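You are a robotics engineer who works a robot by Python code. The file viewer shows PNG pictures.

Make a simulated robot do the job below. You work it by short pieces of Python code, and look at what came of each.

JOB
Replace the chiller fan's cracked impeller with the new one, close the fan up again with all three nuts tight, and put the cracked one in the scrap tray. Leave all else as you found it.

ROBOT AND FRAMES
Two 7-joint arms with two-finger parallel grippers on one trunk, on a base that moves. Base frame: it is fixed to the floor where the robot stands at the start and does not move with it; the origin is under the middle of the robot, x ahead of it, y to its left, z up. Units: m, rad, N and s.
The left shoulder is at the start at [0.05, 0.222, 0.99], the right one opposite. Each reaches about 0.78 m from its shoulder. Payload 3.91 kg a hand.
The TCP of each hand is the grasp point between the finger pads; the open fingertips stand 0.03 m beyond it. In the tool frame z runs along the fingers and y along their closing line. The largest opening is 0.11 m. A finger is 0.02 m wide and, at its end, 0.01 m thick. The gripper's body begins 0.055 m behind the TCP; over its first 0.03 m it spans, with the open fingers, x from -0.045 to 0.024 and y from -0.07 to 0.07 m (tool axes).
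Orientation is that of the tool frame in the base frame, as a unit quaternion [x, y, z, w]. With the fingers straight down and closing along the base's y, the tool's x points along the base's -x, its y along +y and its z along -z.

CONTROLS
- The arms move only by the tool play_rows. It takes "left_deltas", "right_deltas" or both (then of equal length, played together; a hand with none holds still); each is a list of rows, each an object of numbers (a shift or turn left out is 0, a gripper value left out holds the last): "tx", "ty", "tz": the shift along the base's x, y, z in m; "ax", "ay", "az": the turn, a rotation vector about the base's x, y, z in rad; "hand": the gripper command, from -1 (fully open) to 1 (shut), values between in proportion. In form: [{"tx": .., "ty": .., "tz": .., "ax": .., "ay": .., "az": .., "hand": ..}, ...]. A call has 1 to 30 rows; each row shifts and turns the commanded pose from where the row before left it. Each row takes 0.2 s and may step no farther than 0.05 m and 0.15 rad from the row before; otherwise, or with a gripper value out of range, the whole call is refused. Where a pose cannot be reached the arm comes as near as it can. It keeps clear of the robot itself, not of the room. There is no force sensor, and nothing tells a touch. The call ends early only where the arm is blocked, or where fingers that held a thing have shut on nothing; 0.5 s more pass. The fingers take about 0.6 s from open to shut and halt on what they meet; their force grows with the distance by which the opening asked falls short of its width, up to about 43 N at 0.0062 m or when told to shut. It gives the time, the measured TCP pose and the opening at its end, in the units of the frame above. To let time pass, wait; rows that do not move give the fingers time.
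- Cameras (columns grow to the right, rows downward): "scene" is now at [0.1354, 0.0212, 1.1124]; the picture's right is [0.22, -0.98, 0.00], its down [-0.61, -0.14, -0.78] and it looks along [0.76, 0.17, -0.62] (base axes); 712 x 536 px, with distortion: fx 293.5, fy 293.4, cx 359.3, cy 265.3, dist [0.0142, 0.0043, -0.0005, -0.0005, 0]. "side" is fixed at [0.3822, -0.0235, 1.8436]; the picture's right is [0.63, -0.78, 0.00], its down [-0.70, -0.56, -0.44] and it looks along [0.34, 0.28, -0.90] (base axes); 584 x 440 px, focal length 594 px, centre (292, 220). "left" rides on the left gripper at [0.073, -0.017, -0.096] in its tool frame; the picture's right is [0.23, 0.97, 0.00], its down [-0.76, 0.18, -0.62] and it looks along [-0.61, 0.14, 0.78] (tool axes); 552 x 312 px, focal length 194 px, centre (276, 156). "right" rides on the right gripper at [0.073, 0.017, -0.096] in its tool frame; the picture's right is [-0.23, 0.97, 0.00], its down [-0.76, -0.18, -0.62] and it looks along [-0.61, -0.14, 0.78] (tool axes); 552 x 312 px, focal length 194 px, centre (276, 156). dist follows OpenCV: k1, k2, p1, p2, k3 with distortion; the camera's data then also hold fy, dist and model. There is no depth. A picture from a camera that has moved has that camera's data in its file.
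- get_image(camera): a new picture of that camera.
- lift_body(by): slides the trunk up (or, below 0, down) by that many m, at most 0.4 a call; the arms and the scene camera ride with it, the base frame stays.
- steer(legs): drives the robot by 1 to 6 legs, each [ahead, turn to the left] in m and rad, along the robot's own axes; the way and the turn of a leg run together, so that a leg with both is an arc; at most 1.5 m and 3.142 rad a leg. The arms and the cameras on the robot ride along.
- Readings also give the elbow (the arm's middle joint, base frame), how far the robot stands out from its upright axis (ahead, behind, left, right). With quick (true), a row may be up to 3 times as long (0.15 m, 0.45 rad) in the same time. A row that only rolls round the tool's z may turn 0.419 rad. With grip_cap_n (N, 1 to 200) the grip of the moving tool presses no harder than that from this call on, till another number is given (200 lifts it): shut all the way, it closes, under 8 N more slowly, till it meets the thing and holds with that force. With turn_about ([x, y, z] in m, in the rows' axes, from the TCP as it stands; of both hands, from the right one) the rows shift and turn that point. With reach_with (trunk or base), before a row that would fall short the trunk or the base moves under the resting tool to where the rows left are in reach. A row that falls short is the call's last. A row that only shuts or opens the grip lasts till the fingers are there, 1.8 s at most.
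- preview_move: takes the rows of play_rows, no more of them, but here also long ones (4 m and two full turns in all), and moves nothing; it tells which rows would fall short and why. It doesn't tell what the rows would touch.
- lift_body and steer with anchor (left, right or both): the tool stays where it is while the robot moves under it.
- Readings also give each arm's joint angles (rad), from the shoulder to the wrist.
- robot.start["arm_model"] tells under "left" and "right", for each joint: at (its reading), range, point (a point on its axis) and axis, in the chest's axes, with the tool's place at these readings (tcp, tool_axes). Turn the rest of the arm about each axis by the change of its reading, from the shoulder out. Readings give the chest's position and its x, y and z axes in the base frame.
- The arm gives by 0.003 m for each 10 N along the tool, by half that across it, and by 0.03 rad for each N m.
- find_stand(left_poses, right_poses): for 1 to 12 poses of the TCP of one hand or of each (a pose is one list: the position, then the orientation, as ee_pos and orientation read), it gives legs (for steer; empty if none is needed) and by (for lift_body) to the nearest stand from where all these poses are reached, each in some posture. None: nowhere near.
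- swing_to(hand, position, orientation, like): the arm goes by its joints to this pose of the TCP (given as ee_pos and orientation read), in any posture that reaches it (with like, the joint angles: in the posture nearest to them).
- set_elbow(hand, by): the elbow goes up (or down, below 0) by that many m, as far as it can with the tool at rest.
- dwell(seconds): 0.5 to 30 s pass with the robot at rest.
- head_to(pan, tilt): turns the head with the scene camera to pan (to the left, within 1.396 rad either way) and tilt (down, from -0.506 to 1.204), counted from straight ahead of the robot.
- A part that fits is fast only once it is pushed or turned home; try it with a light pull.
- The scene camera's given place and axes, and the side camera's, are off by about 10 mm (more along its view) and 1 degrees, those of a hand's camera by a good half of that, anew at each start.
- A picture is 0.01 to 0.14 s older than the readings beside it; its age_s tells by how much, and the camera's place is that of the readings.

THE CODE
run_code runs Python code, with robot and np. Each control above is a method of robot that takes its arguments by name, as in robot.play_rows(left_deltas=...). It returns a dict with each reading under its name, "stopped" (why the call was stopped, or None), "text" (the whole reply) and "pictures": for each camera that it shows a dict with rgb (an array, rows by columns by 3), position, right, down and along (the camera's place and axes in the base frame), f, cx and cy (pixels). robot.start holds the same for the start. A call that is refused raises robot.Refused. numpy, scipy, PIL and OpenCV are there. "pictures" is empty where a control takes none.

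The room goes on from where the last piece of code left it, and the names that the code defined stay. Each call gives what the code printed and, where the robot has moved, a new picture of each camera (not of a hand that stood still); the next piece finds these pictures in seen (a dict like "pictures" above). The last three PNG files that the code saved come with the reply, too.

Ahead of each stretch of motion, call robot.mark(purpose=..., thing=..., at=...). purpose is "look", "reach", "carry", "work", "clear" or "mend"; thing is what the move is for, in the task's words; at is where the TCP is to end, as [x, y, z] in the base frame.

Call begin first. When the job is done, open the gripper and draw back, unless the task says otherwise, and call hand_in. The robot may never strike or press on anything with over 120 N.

Request:
begin()

```text
The code runs in /workdir/runs/start0.
time: 0.0
left_ee_pos: [0.2721, 0.3854, 1.099]
left_orientation: [-0.001, 1.0, 0.0, 0.0]
left_width: 0.1097
left_joint angles: [0.271, 2.21, 0.284, 1.744, 2.339, -1.948, 0.332]
left_elbow: [0.0201, 0.4583, 1.1706]
right_ee_pos: [0.4039, 0.0073, 1.0942]
right_orientation: [0.0, 1.0, 0.0, 0.0]
right_width: 0.1099
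right_joint angles: [2.142, 0.084, -1.36, 1.14, -1.117, 2.011, -1.92]
right_elbow: [0.2982, -0.2272, 1.1544]
trunk travel left (down, up): [-0.232, 0.251]
robot x, y, heading: [-0.0017, -0.0005, -0.002]
stands out: [0.448, 0.293, 0.529, 0.295]
chest position: [0.0008, -0.0001, 0.9898]
chest axes: [[1.0, 0.0, 0.0], [0.0, 1.0, 0.0], [0.0, 0.0, 1.0]]
head pan, tilt: [0.218, 0.674]
at 0 s; pictures: scene, right, left, side
```

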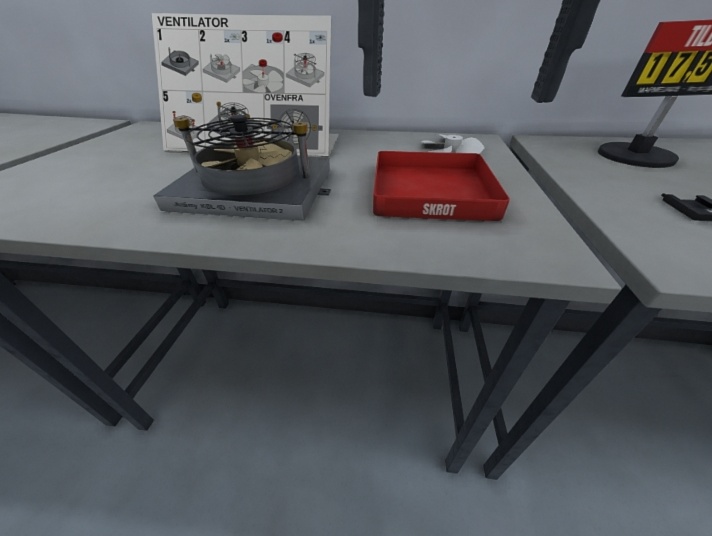

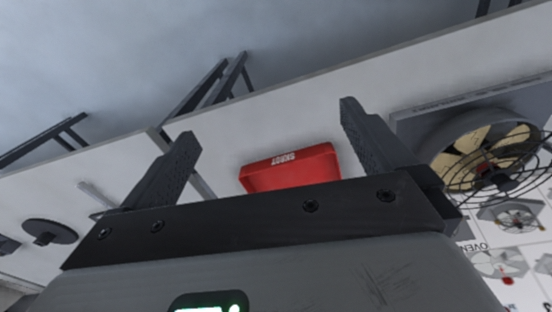

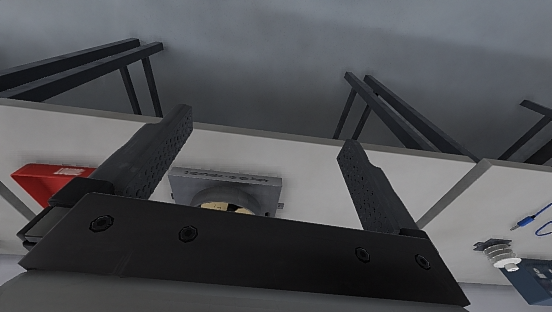

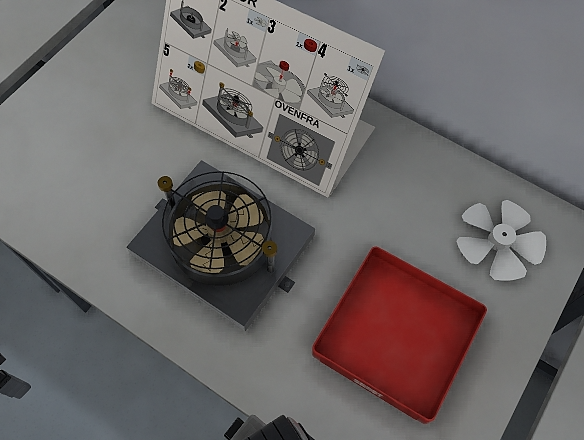

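```python
from PIL import Image
import cv2, os
print(robot.start.keys())
for k,v in robot.start['pictures'].items():
    print(k,{a:b for a,b in v.items() if a!='rgb'})
print(robot.start['arm_model'])
def crop(p,box,s,name):
    im=Image.fromarray(p['rgb']).crop(box)
    im=im.resize((int(im.width*s),int(im.height*s)),Image.BICUBIC); im.save(name)
P=robot.start['pictures']
crop(P['scene'],(140,0,350,230),5,'a.png')
crop(P['side'],(140,0,400,210),5,'b.png')
crop(P['side'],(110,140,330,340),5,'c.png')
print([m for m in dir(robot) if not m.startswith('_')])
```

```text
dict_keys(['stopped', 'text', 'time', 'left_ee_pos', 'left_orientation', 'left_width', 'left_joint angles', 'left_elbow', 'right_ee_pos', 'right_orientation', 'right_width', 'right_joint angles', 'right_elbow', 'trunk travel left (down, up)', 'robot x, y, heading', 'stands out', 'chest position', 'chest axes', 'head pan, tilt', 'pictures', 'arm_model'])
scene {'position': array([0.1354, 0.0212, 1.1124]), 'right': array([ 0.217 , -0.9762,  0.    ]), 'down': array([-0.6094, -0.1355, -0.7812]), 'along': array([ 0.7626,  0.1696, -0.6242]), 'f': 293.5, 'cx': 359.3, 'cy': 265.3, 'fy': 293.4, 'dist': array([ 0.0142,  0.0043, -0.0005, -0.0005,  0.    ]), 'model': 'radial', 'age_s': 0.043}
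right {'position': array([0.3308, 0.0233, 1.1916]), 'right': array([0.2272, 0.9738, 0.0016]), 'down': array([ 0.7609, -0.1785,  0.6239]), 'along': array([ 0.6078, -0.1405, -0.7816]), 'f': 194.1, 'cx': 276.0, 'cy': 156.0, 'age_s': 0.042}
left {'position': array([0.2003, 0.3695, 1.1957]), 'right': array([-0.2265,  0.974 ,  0.0015]), 'down': array([0.7621, 0.1763, 0.6229]), 'along': array([ 0.6065,  0.1423, -0.7822]), 'f': 194.1, 'cx': 276.0, 'cy': 156.0, 'age_s': 0.043}
side {'position': array([ 0.3822, -0.0235,  1.8436]), 'right': array([ 0.6289, -0.7775,  0.    ]), 'down': array([-0.6978, -0.5645, -0.441 ]), 'along': array([ 0.3428,  0.2773, -0.8975]), 'f': 593.7, 'cx': 292.0, 'cy': 220.0, 'age_s': 0.097}
{'left': {'at': [0.27035, 2.20906, 0.28501, 1.74306, 2.33944, -1.94779, 0.33144], 'range': [[-1.15192, 2.96706], [-0.40143, 2.56563], [-2.56563, 2.56563], [0.03491, 2.51327], [-2.86234, 2.86234], [-2.00713, 2.00713], [-3.00197, 3.00197]], 'point': [[0.05, 0.1578, 0.0], [0.05, 0.2222, 0.0], [0.0358, 0.2939, 0.0513], [0.0199, 0.4579, 0.1803], [0.1008, 0.4453, 0.2272], [0.2729, 0.386, 0.2994], [0.273, 0.386, 0.2444]], 'axis': [[0.0, -1.0, 0.0], [0.9637, 0.0, 0.267], [0.1591, -0.8032, -0.5741], [0.4767, 0.5717, -0.6677], [-0.879, 0.3027, -0.3684], [-0.3252, -0.9456, -0.0009], [-0.0005, -0.0007, 1.0]], 'slides': [False, False, False, False, False, False, False], 'tcp': [0.273, 0.3861, 0.1094], 'tool_axes': [[-1.0, -0.0002, -0.0005], [-0.0002, 1.0, 0.0007], [0.0005, 0.0007, -1.0]]}, 'right': {'at': [2.14152, 0.08325, -1.35926, 1.13987, -1.11666, 2.00992, -1.91951], 'range': [[-1.15192, 2.96706], [-0.40143, 2.56563], [-2.56563, 2.56563], [0.03491, 2.51327], [-2.86234, 2.86234], [-2.00713, 2.00713], [-3.00197, 3.00197]], 'point': [[0.05, -0.1578, 0.0], [0.05, -0.2222, 0.0], [0.1249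, -0.2297, 0.0481], [0.2987, -0.2275, 0.1646], [0.3428, -0.1588, 0.2118], [0.4034, 0.0078, 0.2951], [0.4034, 0.0078, 0.2401]], 'axis': [[0.0, -1.0, 0.0], [0.5403, 0.0, -0.8415], [0.8386, -0.0832, 0.5384], [-0.5429, -0.2092, 0.8133], [0.3093, 0.8506, 0.4253], [-0.9398, 0.3418, -0.0001], [0.0001, 0.0001, -1.0]], 'slides': [False, False, False, False, False, False, False], 'tcp': [0.4034, 0.0078, 0.1051], 'tool_axes': [[-1.0, 0.0001, -0.0001], [0.0001, 1.0, 0.0001], [0.0001, 0.0001, -1.0]]}}
['Refused', 'start']
at 0 s; pictures: a.png, b.png, c.png
```

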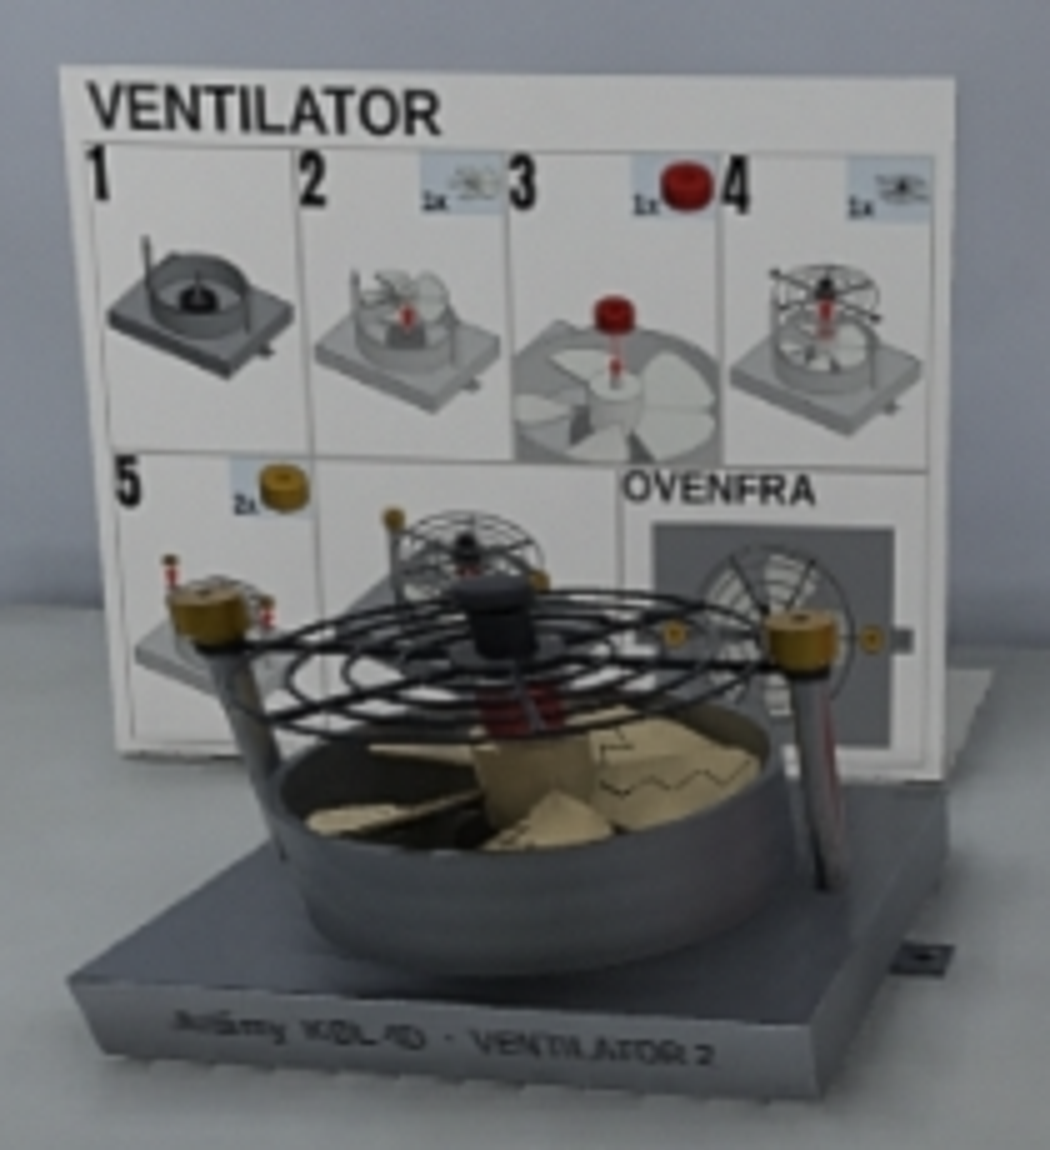

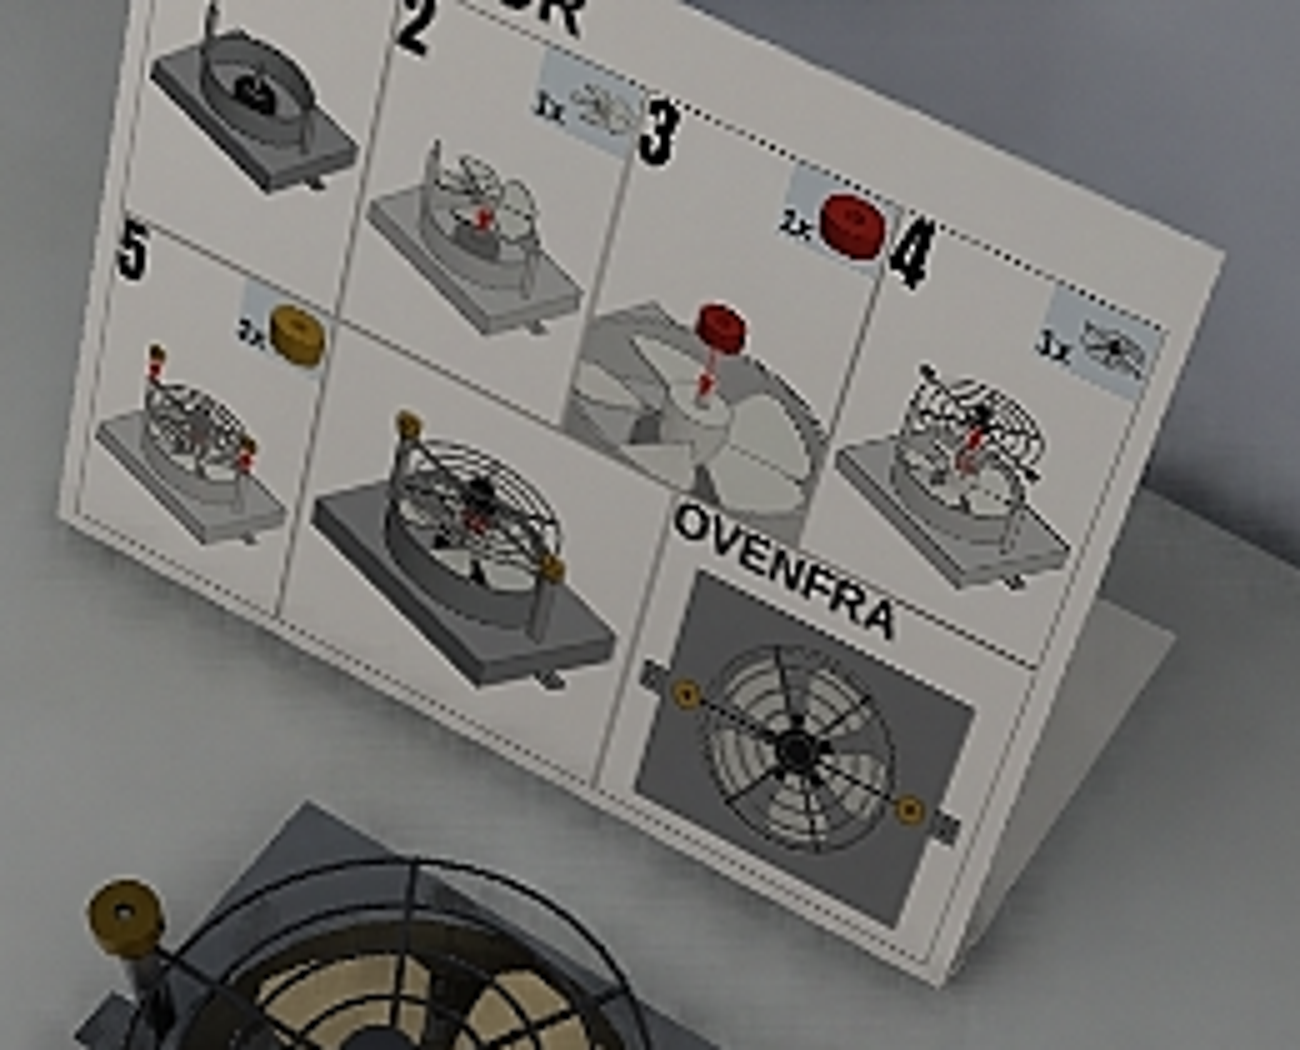

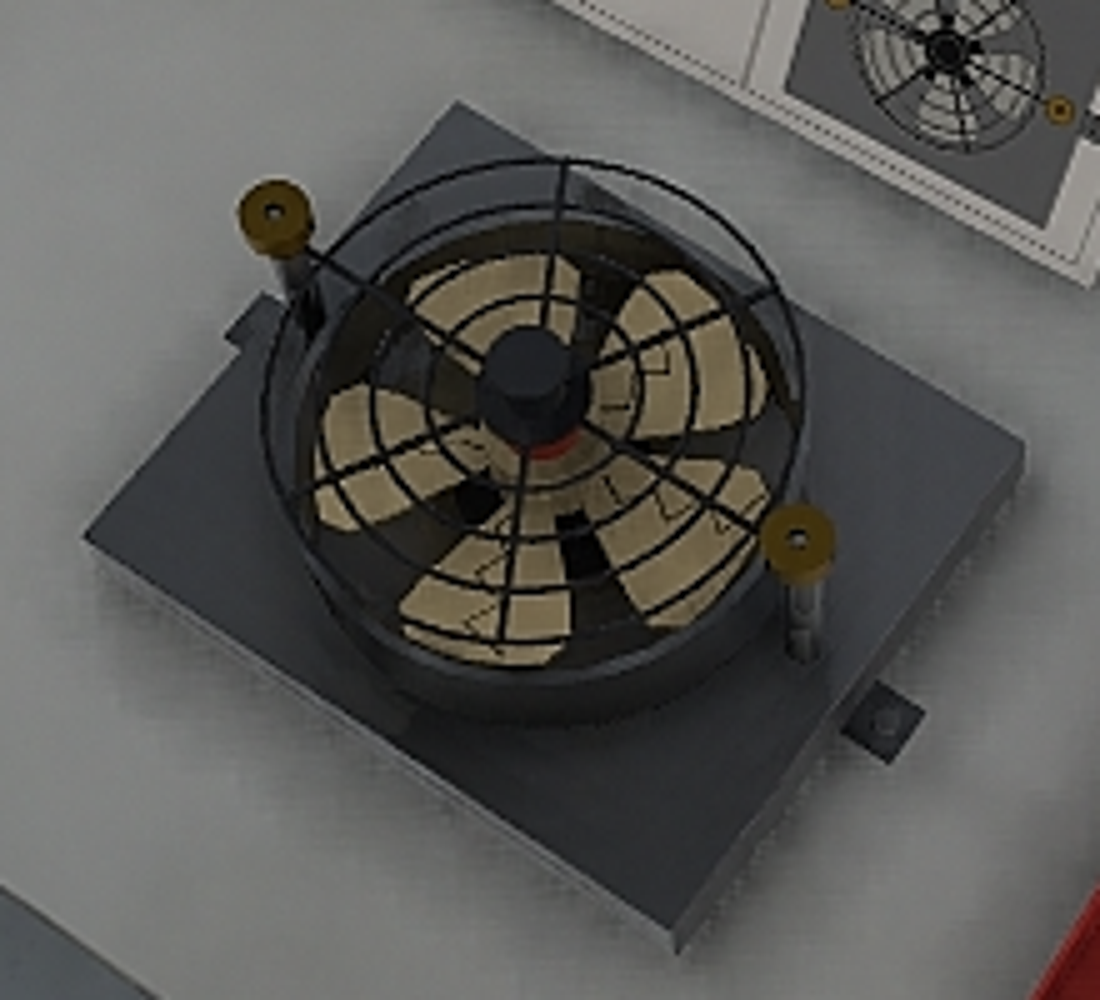

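```python
from scipy.spatial.transform import Rotation as Rot
from scipy.optimize import least_squares
np.set_printoptions(precision=4,suppress=True,linewidth=150)
def Rm(p): return np.array([p['right'],p['down'],p['along']],float)
def ray(p,u,v):
    fy=p.get('fy',p['f'])
    if 'dist' in p and p['dist'] is not None:
        K=np.array([[p['f'],0,p['cx']],[0,fy,p['cy']],[0,0,1]])
        x,y=cv2.undistortPoints(np.array([[[u,v]]],float),K,np.array(p['dist'],float))[0,0]
    else: x,y=(u-p['cx'])/p['f'],(v-p['cy'])/fy
    d=Rm(p).T@np.array([x,y,1]); return np.array(p['position'],float),d/np.linalg.norm(d)
def proj(p,X):
    X=np.atleast_2d(np.array(X,float)); c=(X-p['position'])@Rm(p).T
    x=c[:,0]/c[:,2]; y=c[:,1]/c[:,2]
    if 'dist' in p and p['dist'] is not None:
        k1,k2,p1,p2,k3=p['dist']; r2=x*x+y*y; s=1+k1*r2+k2*r2*r2+k3*r2**3
        x,y=x*s+2*p1*x*y+p2*(r2+2*x*x), y*s+p1*(r2+2*y*y)+2*p2*x*y
    return np.squeeze(np.c_[p['cx']+p['f']*x,p['cy']+p.get('fy',p['f'])*y])
def tri(obs):
    A=np.zeros((3,3));b=np.zeros(3);rs=[ray(p,*uv) for p,uv in obs]
    for o,d in rs:
        M=np.eye(3)-np.outer(d,d);A+=M;b+=M@o
    X=np.linalg.solve(A,b)
    return X,[round(float(np.linalg.norm(np.cross(X-o,d))),4) for o,d in rs]
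def onz(p,u,v,z):
    o,d=ray(p,u,v); return o+d*(z-o[2])/d[2]
def un(box,s,x,y): return (box[0]+(x+.5)/s-.5, box[1]+(y+.5)/s-.5)
pts={'nutL':((207,597),(275,211)),'nutR':((801,620),(798,539)),'knob':((494,587),(526,360)),
'FL':((68,978),(83,537)),'FR':((812,1025),(675,932)),'BR':((945,785),(1025,443)),'tab':((925,957),(886,718)),
'signTR':None}
for k,v in pts.items():
    if v: print(k,tri([(P['scene'],un((140,0),5,*v[0])),(P['side'],un((110,140),5,*v[1]))]))
print('signTR',tri([(P['scene'],un((140,0),5,955,77)),(P['side'],un((140,0),5,1224,254))]))
print('signBR',tri([(P['scene'],un((140,0),5,943,779)),(P['side'],un((140,0),5,940,988))]))
crop(P['scene'],(360,110,530,230),6,'a.png')
crop(P['side'],(440,185,560,295),8,'b.png')
crop(P['right'],(380,60,552,260),5,'c.png')
```

```text
nutL (array([0.6302, 0.4537, 0.9852]), [0.003, 0.003])
nutR (array([0.6497, 0.2399, 0.9858]), [0.0007, 0.0007])
knob (array([0.6402, 0.3471, 0.9924]), [0.0017, 0.0017])
FL (array([0.5215, 0.4669, 0.8882]), [0.0027, 0.0027])
FR (array([0.5468, 0.21  , 0.8873]), [0.0002, 0.0002])
BR (array([0.7565, 0.228 , 0.8964]), [0.0, 0.0])
tab (array([0.6553, 0.2082, 0.8634]), [0.0008, 0.0008])
signTR (array([0.9704, 0.2704, 1.1342]), [0.0019, 0.0019])
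signBR (array([0.8311, 0.2542, 0.8733]), [0.0004, 0.0004])
at 0 s; pictures: a.png, b.png, c.png
```

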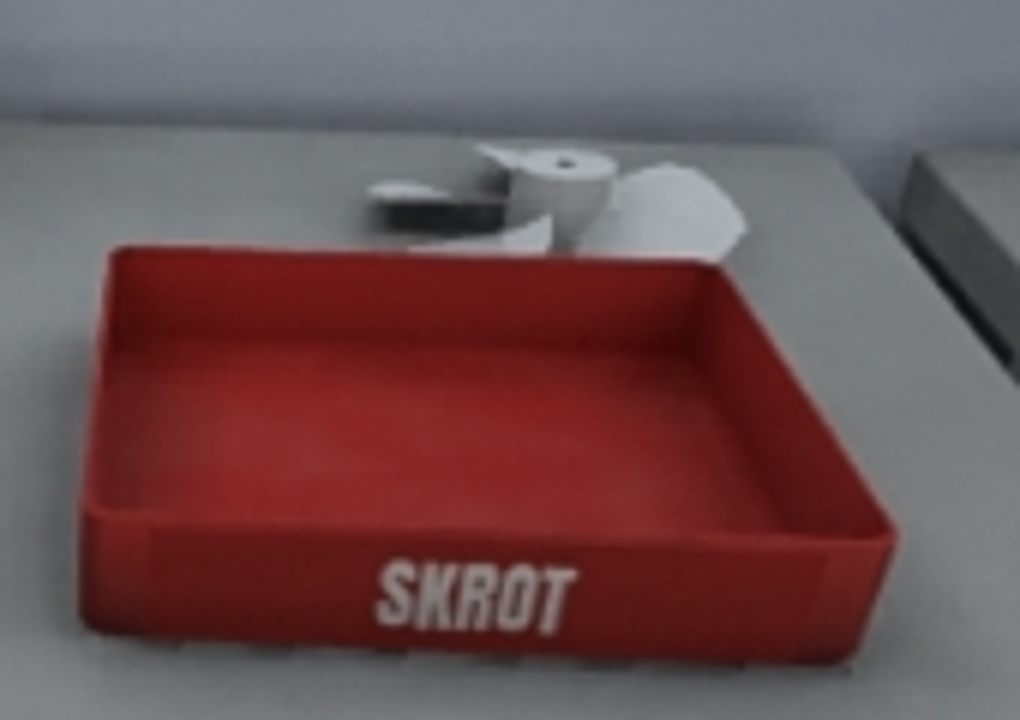

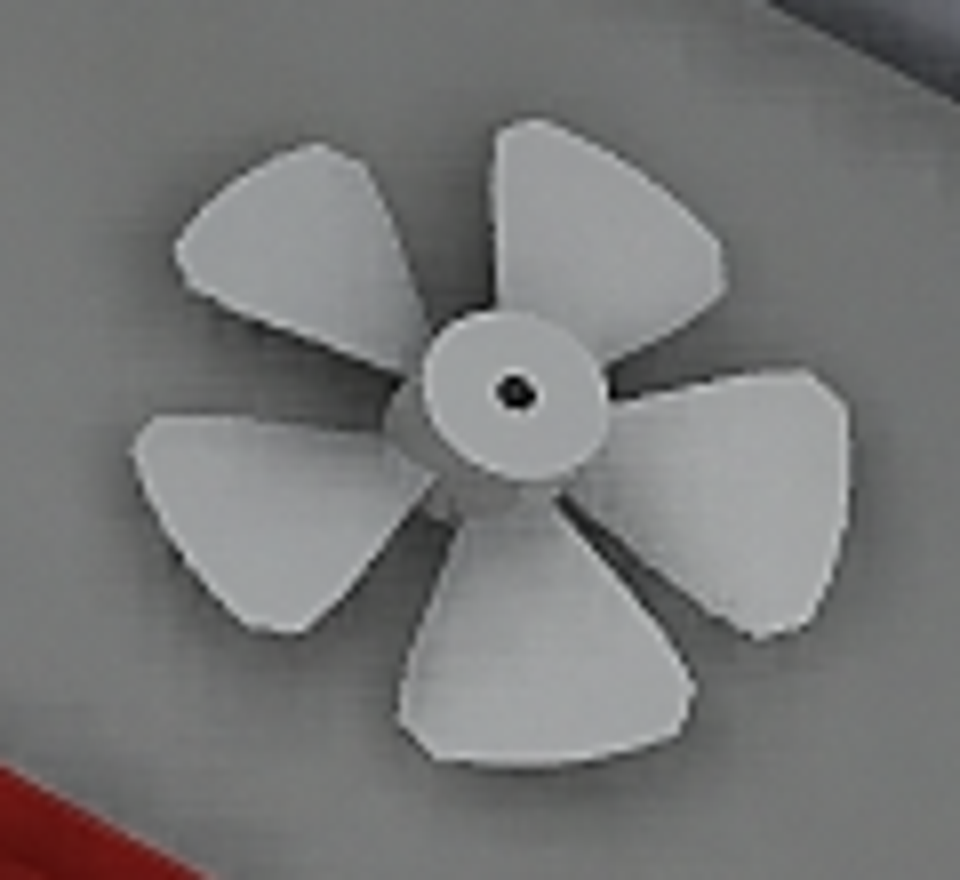

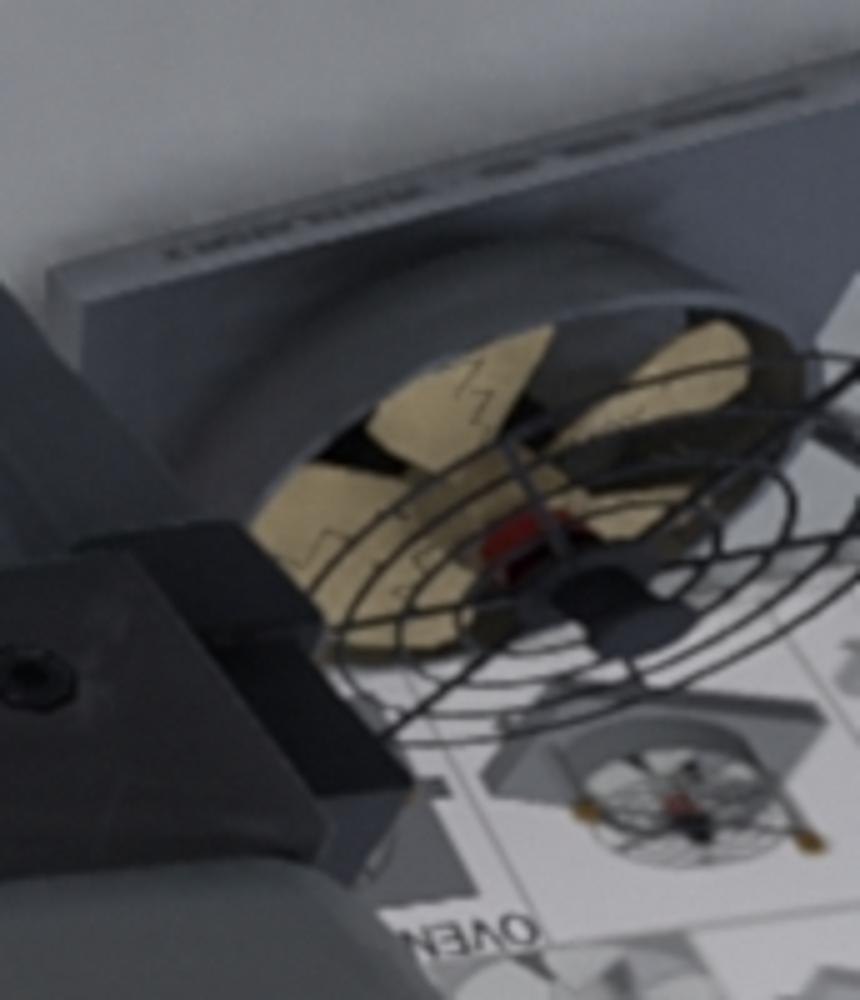

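```python
S=P['scene'];D=P['side']
print('imp',tri([(S,un((360,110),6,566,163)),(D,un((440,185),8,515,392))]))
for k,a,b in [('tFL',(84,510),(313,348)),('tFR',(895,535),(433,420)),('tBR',(718,262),(487,307)),('tBL',(112,248),(374,247))]:
    print(k,tri([(S,un((360,110),6,*a)),(D,b)]))
for uv in [(0,238),(300,262),(620,289),(497,134),(140,122),(0,175),(660,293),(512,137)]:
    print(uv,onz(S,*uv,0.86))
for uv in [(0,240),(240,410),(500,440),(584,250),(0,105),(100,10)]:
    print('side',uv,onz(D,*uv,0.86))
for uv in [(453,470),(490,475),(145,428),(112,422)]:
    print('leg',uv,onz(S,*uv,0.0))
# top-down rectified picture
def ortho(p,z,x0,x1,y0,y1,s=1000):
    xs=np.arange(x1,x0,-1/s);ys=np.arange(y1,y0,-1/s)
    Y,X=np.meshgrid(ys,xs)
    uv=proj(p,np.c_[X.ravel(),Y.ravel(),np.full(X.size,z)]).reshape(X.shape+(2,)).astype(np.float32)
    return cv2.remap(p['rgb'],uv[...,0],uv[...,1],cv2.INTER_CUBIC)
im=ortho(D,0.862,0.3,1.1,-0.3,0.95).copy()
for x in np.arange(0.3,1.11,.1):
    r=int((1.1-x)*1000);cv2.line(im,(0,r),(1250,r),(0,255,255),1);cv2.putText(im,'%.1f'%x,(0,r),0,.5,(255,255,0))
for y in np.arange(-.3,.95,.1):
    c=int((.95-y)*1000);cv2.line(im,(c,0),(c,800),(0,255,255),1);cv2.putText(im,'%.1f'%y,(c,15),0,.5,(255,255,0))
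Image.fromarray(im).save('a.png')
```

```text
imp (array([ 0.9546, -0.0396,  0.9009]), [0.0024, 0.0024])
tFL (array([0.5866, 0.0978, 0.8985]), [0.0007, 0.0007])
tFR (array([ 0.613 , -0.1146,  0.901 ]), [0.0034, 0.0034])
tBR (array([ 0.8171, -0.0862,  0.9064]), [0.0035, 0.0035])
tBL (array([0.7889, 0.1239, 0.9057]), [0.0, 0.0])
(0, 238) [0.3902 0.6321 0.86  ]
(300, 262) [0.433  0.1722 0.86  ]
(620, 289) [ 0.4677 -0.2353  0.86  ]
(497, 134) [ 1.169  -0.1841  0.86  ]
(140, 122) [1.0454 0.9893 0.86  ]
(0, 175) [0.5777 0.9016 0.86  ]
(660, 293) [ 0.4701 -0.2779  0.86  ]
(512, 137) [ 1.1434 -0.2231  0.86  ]
side (0, 240) [0.393  0.6672 0.86  ]
side (240, 410) [0.4432 0.1325 0.86  ]
side (500, 440) [ 0.6646 -0.2129  0.86  ]
side (584, 250) [ 1.0419 -0.1664  0.86  ]
side (0, 105) [0.5865 0.908  0.86  ]
side (100, 10) [0.8945 0.9427 0.86  ]
leg (453, 470) [ 0.5266 -0.2017  0.    ]
leg (490, 475) [ 0.5392 -0.3159  0.    ]
leg (145, 428) [0.4245 0.865  0.    ]
leg (112, 422) [0.4183 0.9955 0.    ]
at 0 s; pictures: a.png
```

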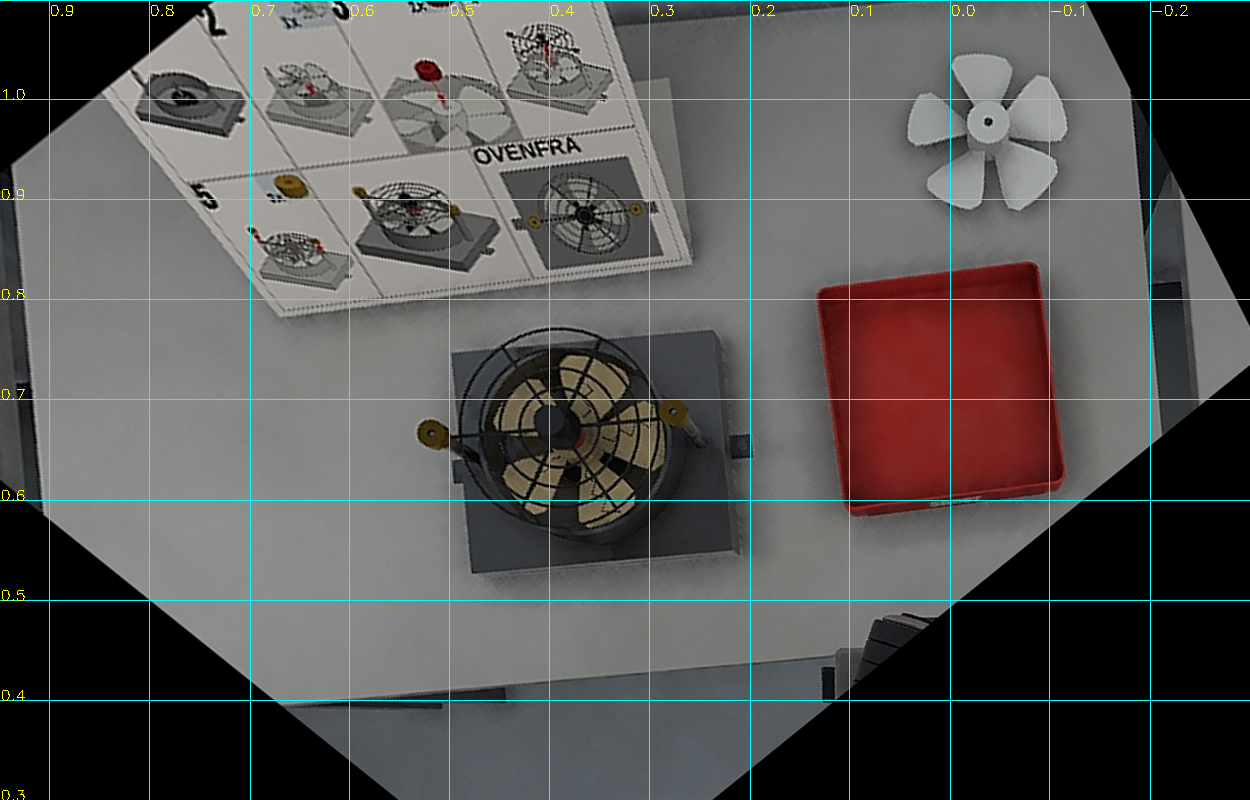

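```python
def Q(yaw=0,lean=0):
    # lean>0: fingers point ahead (along yaw direction)
    return Rot.from_euler('z',yaw)*Rot.from_euler('y',-lean)*Rot.from_quat([0,1,0,0])
def pose(p,yaw=0,lean=0): return [float(a) for a in list(p)+list(Q(yaw,lean).as_quat())]
for lean in (0,0.2,0.4,0.6):
    r=robot.find_stand(right_poses=[pose([0.955,-0.04,0.915],0,lean)])
    print(lean,r['text'])
r=robot.find_stand(right_poses=[pose([0.955,-0.04,0.915]),pose([0.64,0.347,0.96]),pose([0.65,0.24,1.0]),pose([0.7,0,0.92])],left_poses=[pose([0.63,0.454,1.0]),pose([0.64,0.347,0.96]),pose([0.6,0.68,0.9])])
print(r['text'])
r=robot.find_stand(right_poses=[pose([0.64,0.347,0.96]),pose([0.65,0.24,1.0]),pose([0.7,0,0.92])],left_poses=[pose([0.63,0.454,1.0]),pose([0.64,0.347,0.96]),pose([0.6,0.68,0.9])])
print(r['text'])
for x in (0.8,0.85,0.9,0.95,1.0,1.05,1.1):
    r=robot.find_stand(right_poses=[pose([x,0.1,0.915],0,0)])
    print(x,r['text'])
```

```text
0 legs: [[0.225, 0.0], [0.0, 1.047]]
by: 0.1
0.2 legs: [[0.225, 0.0], [0.0, 1.047]]
by: 0.1
0.4 legs: [[0.0, 0.244], [0.3092, 0.0], [0.0, 0.017]]
by: 0.1
0.6 legs: [[0.0, 0.244], [0.3092, 0.0], [0.0, 0.017]]
by: 0.0
legs: [[0.0, 0.244], [0.3092, 0.0], [0.0, 0.017]]
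by: 0.1
legs: [[0.0, 0.644], [0.375, 0.0], [0.0, -0.644]]
by: 0.0
0.8 legs: [[0.0, 0.244], [0.3092, 0.0], [0.0, 0.017]]
by: 0.0
0.85 legs: [[0.0, 0.785], [0.3182, 0.0], [0.0, -0.262]]
by: 0.1
0.9 legs: [[0.0, 0.321], [0.2372, 0.0], [0.0, 0.726]]
by: 0.1
0.95 legs: [[0.0, 0.588], [0.2704, 0.0], [0.0, 0.459]]
by: 0.1
1.0 legs: [[0.0, 0.321], [0.2372, 0.0], [0.0, 1.25]]
by: 0.1
1.05 legs: None
by: None
1.1 legs: None
by: None
at 0 s; pictures: scene, side
```

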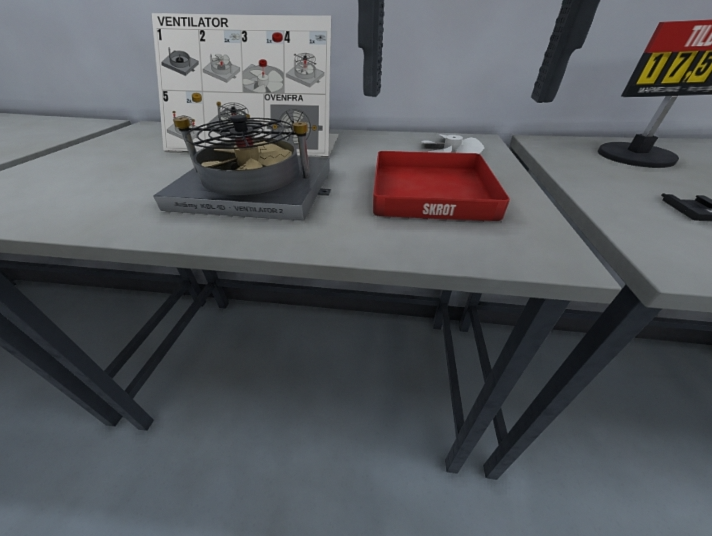

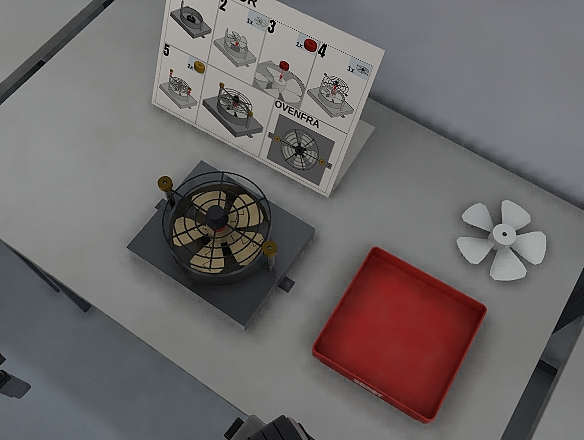

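```python
AM=robot.start['arm_model']
def fk(side,q):
    m=AM[side];R=np.eye(3);t=np.zeros(3);pts=[];axs=[]
    for i in range(7):
        p=np.array(m['point'][i]);a=np.array(m['axis'][i]);a=a/np.linalg.norm(a)
        pts.append(R@p+t);axs.append(R@a)
        Ri=Rot.from_rotvec(a*(q[i]-m['at'][i])).as_matrix()
        t=t+R@(p-Ri@p);R=R@Ri
    return R@np.array(m['tcp'])+t,R@np.array(m['tool_axes']).T,np.array(pts),np.array(axs)
for s in AM:
    t,R,pts,axs=fk(s,AM[s]['at'])
    print(s,np.linalg.norm(pts[3]-pts[1]),np.linalg.norm(pts[5]-pts[3]),np.linalg.norm(t-pts[5]))
    for e in (0.035,0.2,0.4,0.6,0.8,1.0):
        q=list(AM[s]['at']);q[3]=e;t,R,pts,axs=fk(s,q);print(e,round(np.linalg.norm(pts[5]-pts[1]),4),end='; ')
    print()
def where(r):
    if r['legs'] is None: return None
    x=y=h=0
    for a,t in r['legs']:
        x+=a*np.cos(h+t/2);y+=a*np.sin(h+t/2);h+=t
    return np.round([x,y,h,r['by']],3)
base_r=[pose([0.955,-0.04,0.915]),pose([0.955,-0.04,1.0]),pose([0.64,0.347,0.96]),pose([0.64,0.347,1.07]),pose([0.65,0.24,1.0]),pose([0.7,0,0.92])]
base_l=[pose([0.63,0.454,1.0]),pose([0.64,0.347,1.06]),pose([0.6,0.68,0.9])]
print(where(robot.find_stand(right_poses=base_r,left_poses=base_l)))
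for extra in ([0.63,0.454,1.0],[0.63,0.5,1.0],[0.63,0.56,1.0],[0.98,-0.04,0.92],[1.0,-0.04,0.92]):
    print(extra,where(robot.find_stand(right_poses=base_r+[pose(extra)],left_poses=base_l)))
```

```text
left 0.29827602987836616 0.2887272415273626 0.19000005263157166
0.035 0.5862; 0.2 0.5867; 0.4 0.5819; 0.6 0.5713; 0.8 0.555; 1.0 0.5331; 
right 0.2982833216926485 0.2887186000243143 0.18999999999999997
0.035 0.5862; 0.2 0.5867; 0.4 0.5819; 0.6 0.5713; 0.8 0.555; 1.0 0.5331; 
None
[0.63, 0.454, 1.0] None
[0.63, 0.5, 1.0] None
[0.63, 0.56, 1.0] None
[0.98, -0.04, 0.92] None
[1.0, -0.04, 0.92] None
at 0 s; pictures: scene, side
```

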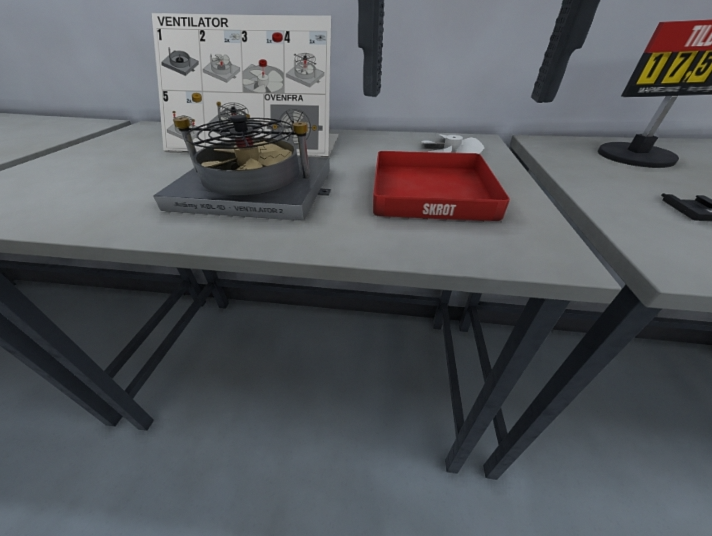

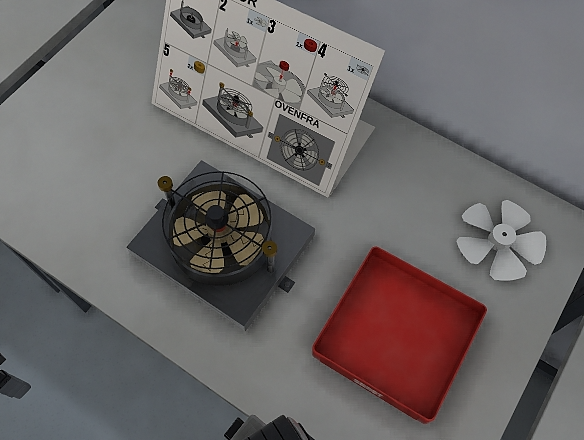

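```python
for i in range(len(base_r)):
    print('R',i,where(robot.find_stand(right_poses=[base_r[0],base_r[i]])))
for i in range(len(base_l)):
    print('L',i,where(robot.find_stand(right_poses=[base_r[0]],left_poses=[base_l[i]])))
print(where(robot.find_stand(right_poses=base_r)))
print(where(robot.find_stand(right_poses=base_r,left_poses=[base_l[0],base_l[2]])))
def chestT(st):
    x,y,h,z=st
    return np.array([x,y,z]),Rot.from_euler('z',h).as_matrix()
def ik(side,st,p,zax=(0,0,-1),q0=None,Rg=None,w=0.003):
    c,Rc=chestT(st);pl=Rc.T@(np.array(p)-c);zl=Rc.T@np.array(zax,float)
    rg=np.array(AM[side]['range']);q0=np.clip(np.array(q0 if q0 is not None else AM[side]['at']),rg[:,0]+1e-3,rg[:,1]-1e-3)
    def f(q):
        t,R,_,_=fk(side,q)
        e=(R[:,2]-zl) if Rg is None else Rot.from_matrix(Rc@R@Rg.as_matrix().T).as_rotvec()
        return np.r_[t-pl,0.3*e,w*(q-q0)]
    s=least_squares(f,q0,bounds=(rg[:,0],rg[:,1]))
    return s.x,np.linalg.norm(s.fun[:6]),Rc@fk(side,s.x)[2][3]+c
for st in [(0.30,0.075,0.261,1.14),(0.285,0.14,0.40,1.14),(0.27,0.13,0.45,1.14)]:
    print(st)
    for s,L in (('right',base_r),('left',base_l)):
        for p in L:
            q,e,el=ik(s,st,p[:3]);print(' ',s,np.round(p[:3],3),np.round(q,2),round(e,4),np.round(el,2))
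```

```text
R 0 [0.225 0.    1.047 0.1  ]
R 1 [0.225 0.    1.047 0.1  ]
R 2 [0.225 0.    1.047 0.1  ]
R 3 [0.225 0.075 1.047 0.1  ]
R 4 [0.225 0.    1.047 0.1  ]
R 5 [0.225 0.    1.047 0.1  ]
L 0 [0.3   0.075 0.261 0.1  ]
L 1 [0.3   0.075 0.261 0.1  ]
L 2 [0.3   0.075 0.261 0.1  ]
[0.225 0.075 1.047 0.1  ]
None
(0.3, 0.075, 0.261, 1.14)
  right [ 0.955 -0.04   0.915] [ 1.56  0.48 -1.71  0.78 -1.48  1.46 -1.92] 0.0 [ 0.7  -0.17  1.13]
  right [ 0.955 -0.04   1.   ] [ 1.7   0.48 -1.68  0.76 -1.45  1.62 -1.92] 0.0 [ 0.7  -0.17  1.17]
  right [0.64  0.347 0.96 ] [ 1.68 -0.35 -1.68  1.04 -1.41  1.5  -1.92] 0.0 [0.64 0.06 1.17]
  right [0.64  0.347 1.07 ] [ 1.88 -0.37 -1.54  0.92 -1.29  1.68 -1.92] 0.0 [0.62 0.06 1.22]
  right [0.65 0.24 1.  ] [ 1.74  0.05 -1.59  1.56 -1.41  1.56 -1.92] 0.0 [ 0.69 -0.05  1.19]
  right [0.7  0.   0.92] [ 1.61  0.88 -1.72  2.12 -1.61  1.45 -1.92] 0.0001 [ 0.66 -0.28  1.14]
  left [0.63  0.454 1.   ] [-0.62  2.39  0.45  1.89  2.14 -1.1   0.33] 0.0001 [0.38 0.53 1.31]
  left [0.64  0.347 1.06 ] [-0.61  2.57  0.73  1.92  2.27 -1.2   0.33] 0.0001 [0.41 0.49 1.34]
  left [0.6  0.68 0.9 ] [-0.91  2.16  0.26  1.3   2.2  -1.02  0.33] 0.0001 [0.37 0.58 1.23]
(0.285, 0.14, 0.4, 1.14)
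  right [ 0.955 -0.04   0.915] [ 1.57  0.85 -1.72  0.95 -1.48  1.45 -1.92] 0.0 [ 0.69 -0.16  1.14]
  right [ 0.955 -0.04   1.   ] [ 1.73  0.85 -1.69  0.94 -1.48  1.63 -1.92] 0.0 [ 0.69 -0.16  1.17]
  right [0.64  0.347 0.96 ] [ 1.67  0.09 -1.65  1.53 -1.47  1.51 -1.92] 0.0 [0.69 0.06 1.17]
  right [0.64  0.347 1.07 ] [ 1.85  0.08 -1.51  1.44 -1.31  1.68 -1.92] 0.0 [0.68 0.06 1.22]
  right [0.65 0.24 1.  ] [ 1.72  0.45 -1.57  1.91 -1.42  1.59 -1.92] 0.0001 [ 0.71 -0.04  1.18]
  right [0.7  0.   0.92] [ 1.66  1.33 -1.78  2.25 -1.64  1.46 -1.92] 0.0001 [ 0.61 -0.27  1.14]
  left [0.63  0.454 1.   ] [-0.97  2.57  0.94  1.78  2.03 -1.23  0.33] 0.0001 [0.39 0.59 1.28]
  left [0.64  0.347 1.06 ] [-1.15  2.57  1.44  1.88  1.93 -1.49  0.4 ] 0.0407 [0.41 0.59 1.24]
  left [0.6  0.68 0.9 ] [-1.03  2.44  0.4   1.37  2.25 -0.96  0.33] 0.0001 [0.36 0.62 1.24]
(0.27, 0.13, 0.45, 1.14)
  right [ 0.955 -0.04   0.915] [ 1.57  0.87 -1.72  0.9  -1.48  1.45 -1.92] 0.0 [ 0.69 -0.15  1.14]
  right [ 0.955 -0.04   1.   ] [ 1.73  0.87 -1.7   0.89 -1.49  1.63 -1.92] 0.0 [ 0.69 -0.15  1.17]
  right [0.64  0.347 0.96 ] [ 1.66  0.13 -1.65  1.5  -1.47  1.51 -1.92] 0.0 [0.69 0.06 1.17]
  right [0.64  0.347 1.07 ] [ 1.84  0.12 -1.52  1.41 -1.32  1.69 -1.92] 0.0 [0.68 0.06 1.22]
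  right [0.65 0.24 1.  ] [ 1.72  0.49 -1.58  1.88 -1.42  1.59 -1.92] 0.0001 [ 0.71 -0.04  1.18]
  right [0.7  0.   0.92] [ 1.66  1.36 -1.79  2.23 -1.63  1.46 -1.92] 0.0001 [ 0.61 -0.27  1.14]
  left [0.63  0.454 1.   ] [-1.15  2.57  1.17  1.67  1.91 -1.37  0.34] 0.006 [0.37 0.59 1.24]
  left [0.64  0.347 1.06 ] [-1.15  2.57  1.43  1.84  1.92 -1.45  0.45] 0.0611 [0.37 0.59 1.24]
  left [0.6  0.68 0.9 ] [-1.13  2.56  0.45  1.2   2.34 -1.01  0.33] 0.0001 [0.36 0.6  1.23]
at 0 s; pictures: scene, side
```

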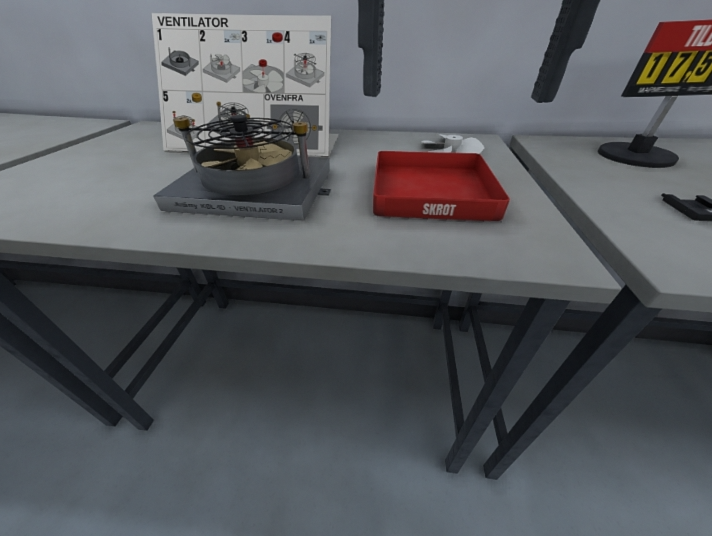

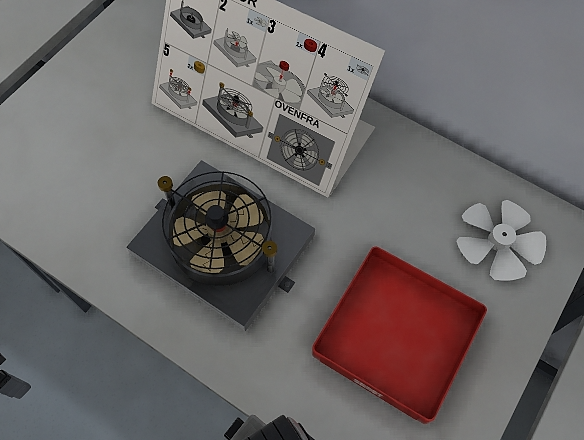

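```python
robot.mark(purpose="reach",thing="chiller fan",at=[0.63,0.28,1.24])
r=robot.lift_body(by=0.15);print(r['stopped'])
P1={k:robot.get_image(camera=k)['pictures'][k] for k in ('scene','left','right')}
r=robot.steer(legs=[[0.06,0.43],[0.225,0.0]]);print(r['text'])
last=r
```

```text
None
time: 5.7
left_ee_pos: [0.3477, 0.5703, 1.249]
left_orientation: [-0.213, 0.977, 0.0, 0.0]
left_width: 0.1097
left_joint angles: [0.271, 2.211, 0.283, 1.742, 2.34, -1.948, 0.328]
left_elbow: [0.0881, 0.5283, 1.3199]
right_ee_pos: [0.6239, 0.2797, 1.2448]
right_orientation: [-0.212, 0.977, 0.0, 0.0]
right_width: 0.1099
right_joint angles: [2.14, 0.082, -1.358, 1.14, -1.119, 2.011, -1.92]
right_elbow: [0.6259, 0.0224, 1.3024]
trunk travel left (down, up): [-0.382, 0.101]
robot x, y, heading: [0.2622, 0.1065, 0.43]
stands out: [0.449, 0.293, 0.528, 0.295]
chest position: [0.2596, 0.1049, 1.1391]
chest axes: [[0.9097, 0.4153, -0.0003], [-0.4153, 0.9097, 0.0], [0.0003, 0.0001, 1.0]]
head pan, tilt: [0.218, 0.674]
at 6 s; pictures: scene, right, left, side
```

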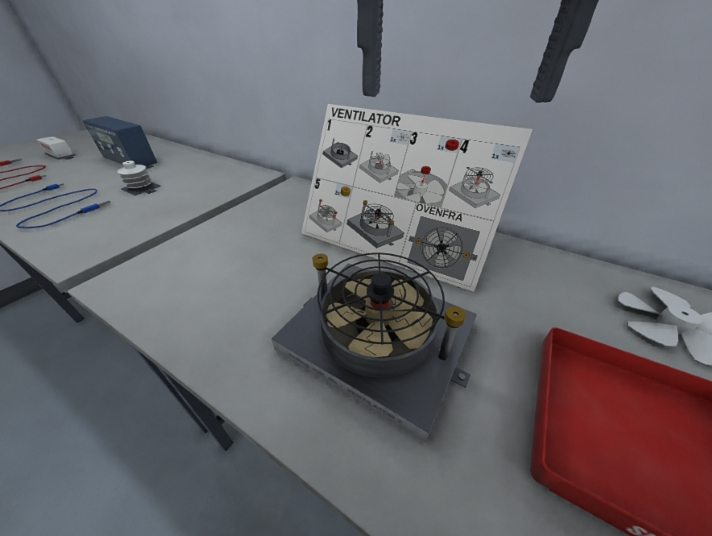

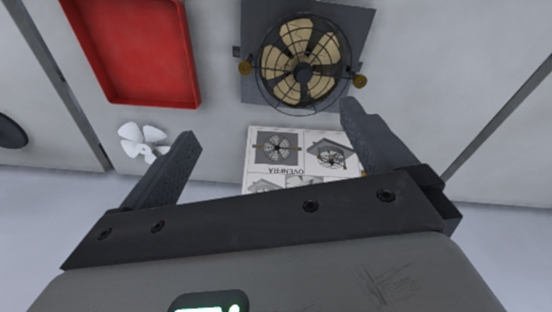

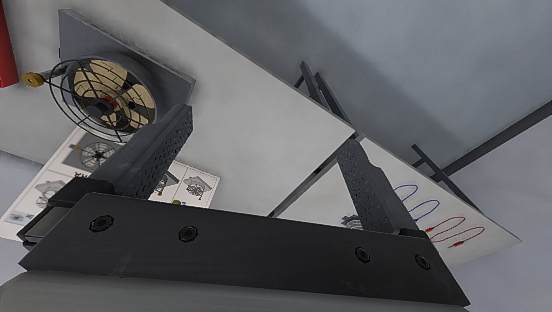

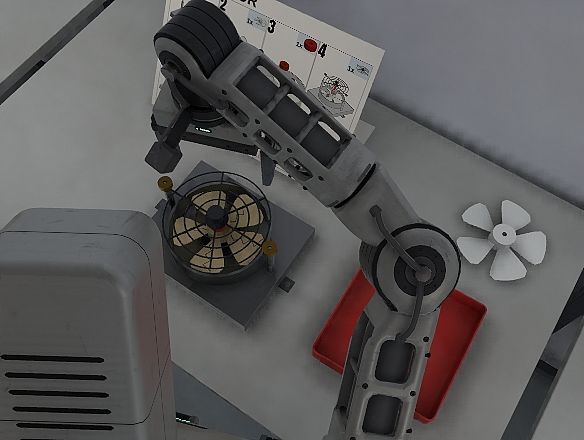

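```python
P2=dict(seen);R2=last
crop(P2['scene'],(260,230,490,450),5,'a.png')
crop(P2['right'],(220,0,390,130),7,'b.png')
crop(P2['left'],(10,0,210,150),6,'c.png')
g=robot.get_image(camera='right');print(g.keys());print(g['text'])
```

```text
dict_keys(['stopped', 'text', 'taken', 'pictures'])
taken
at 6 s; pictures: a.png, b.png, c.png
```

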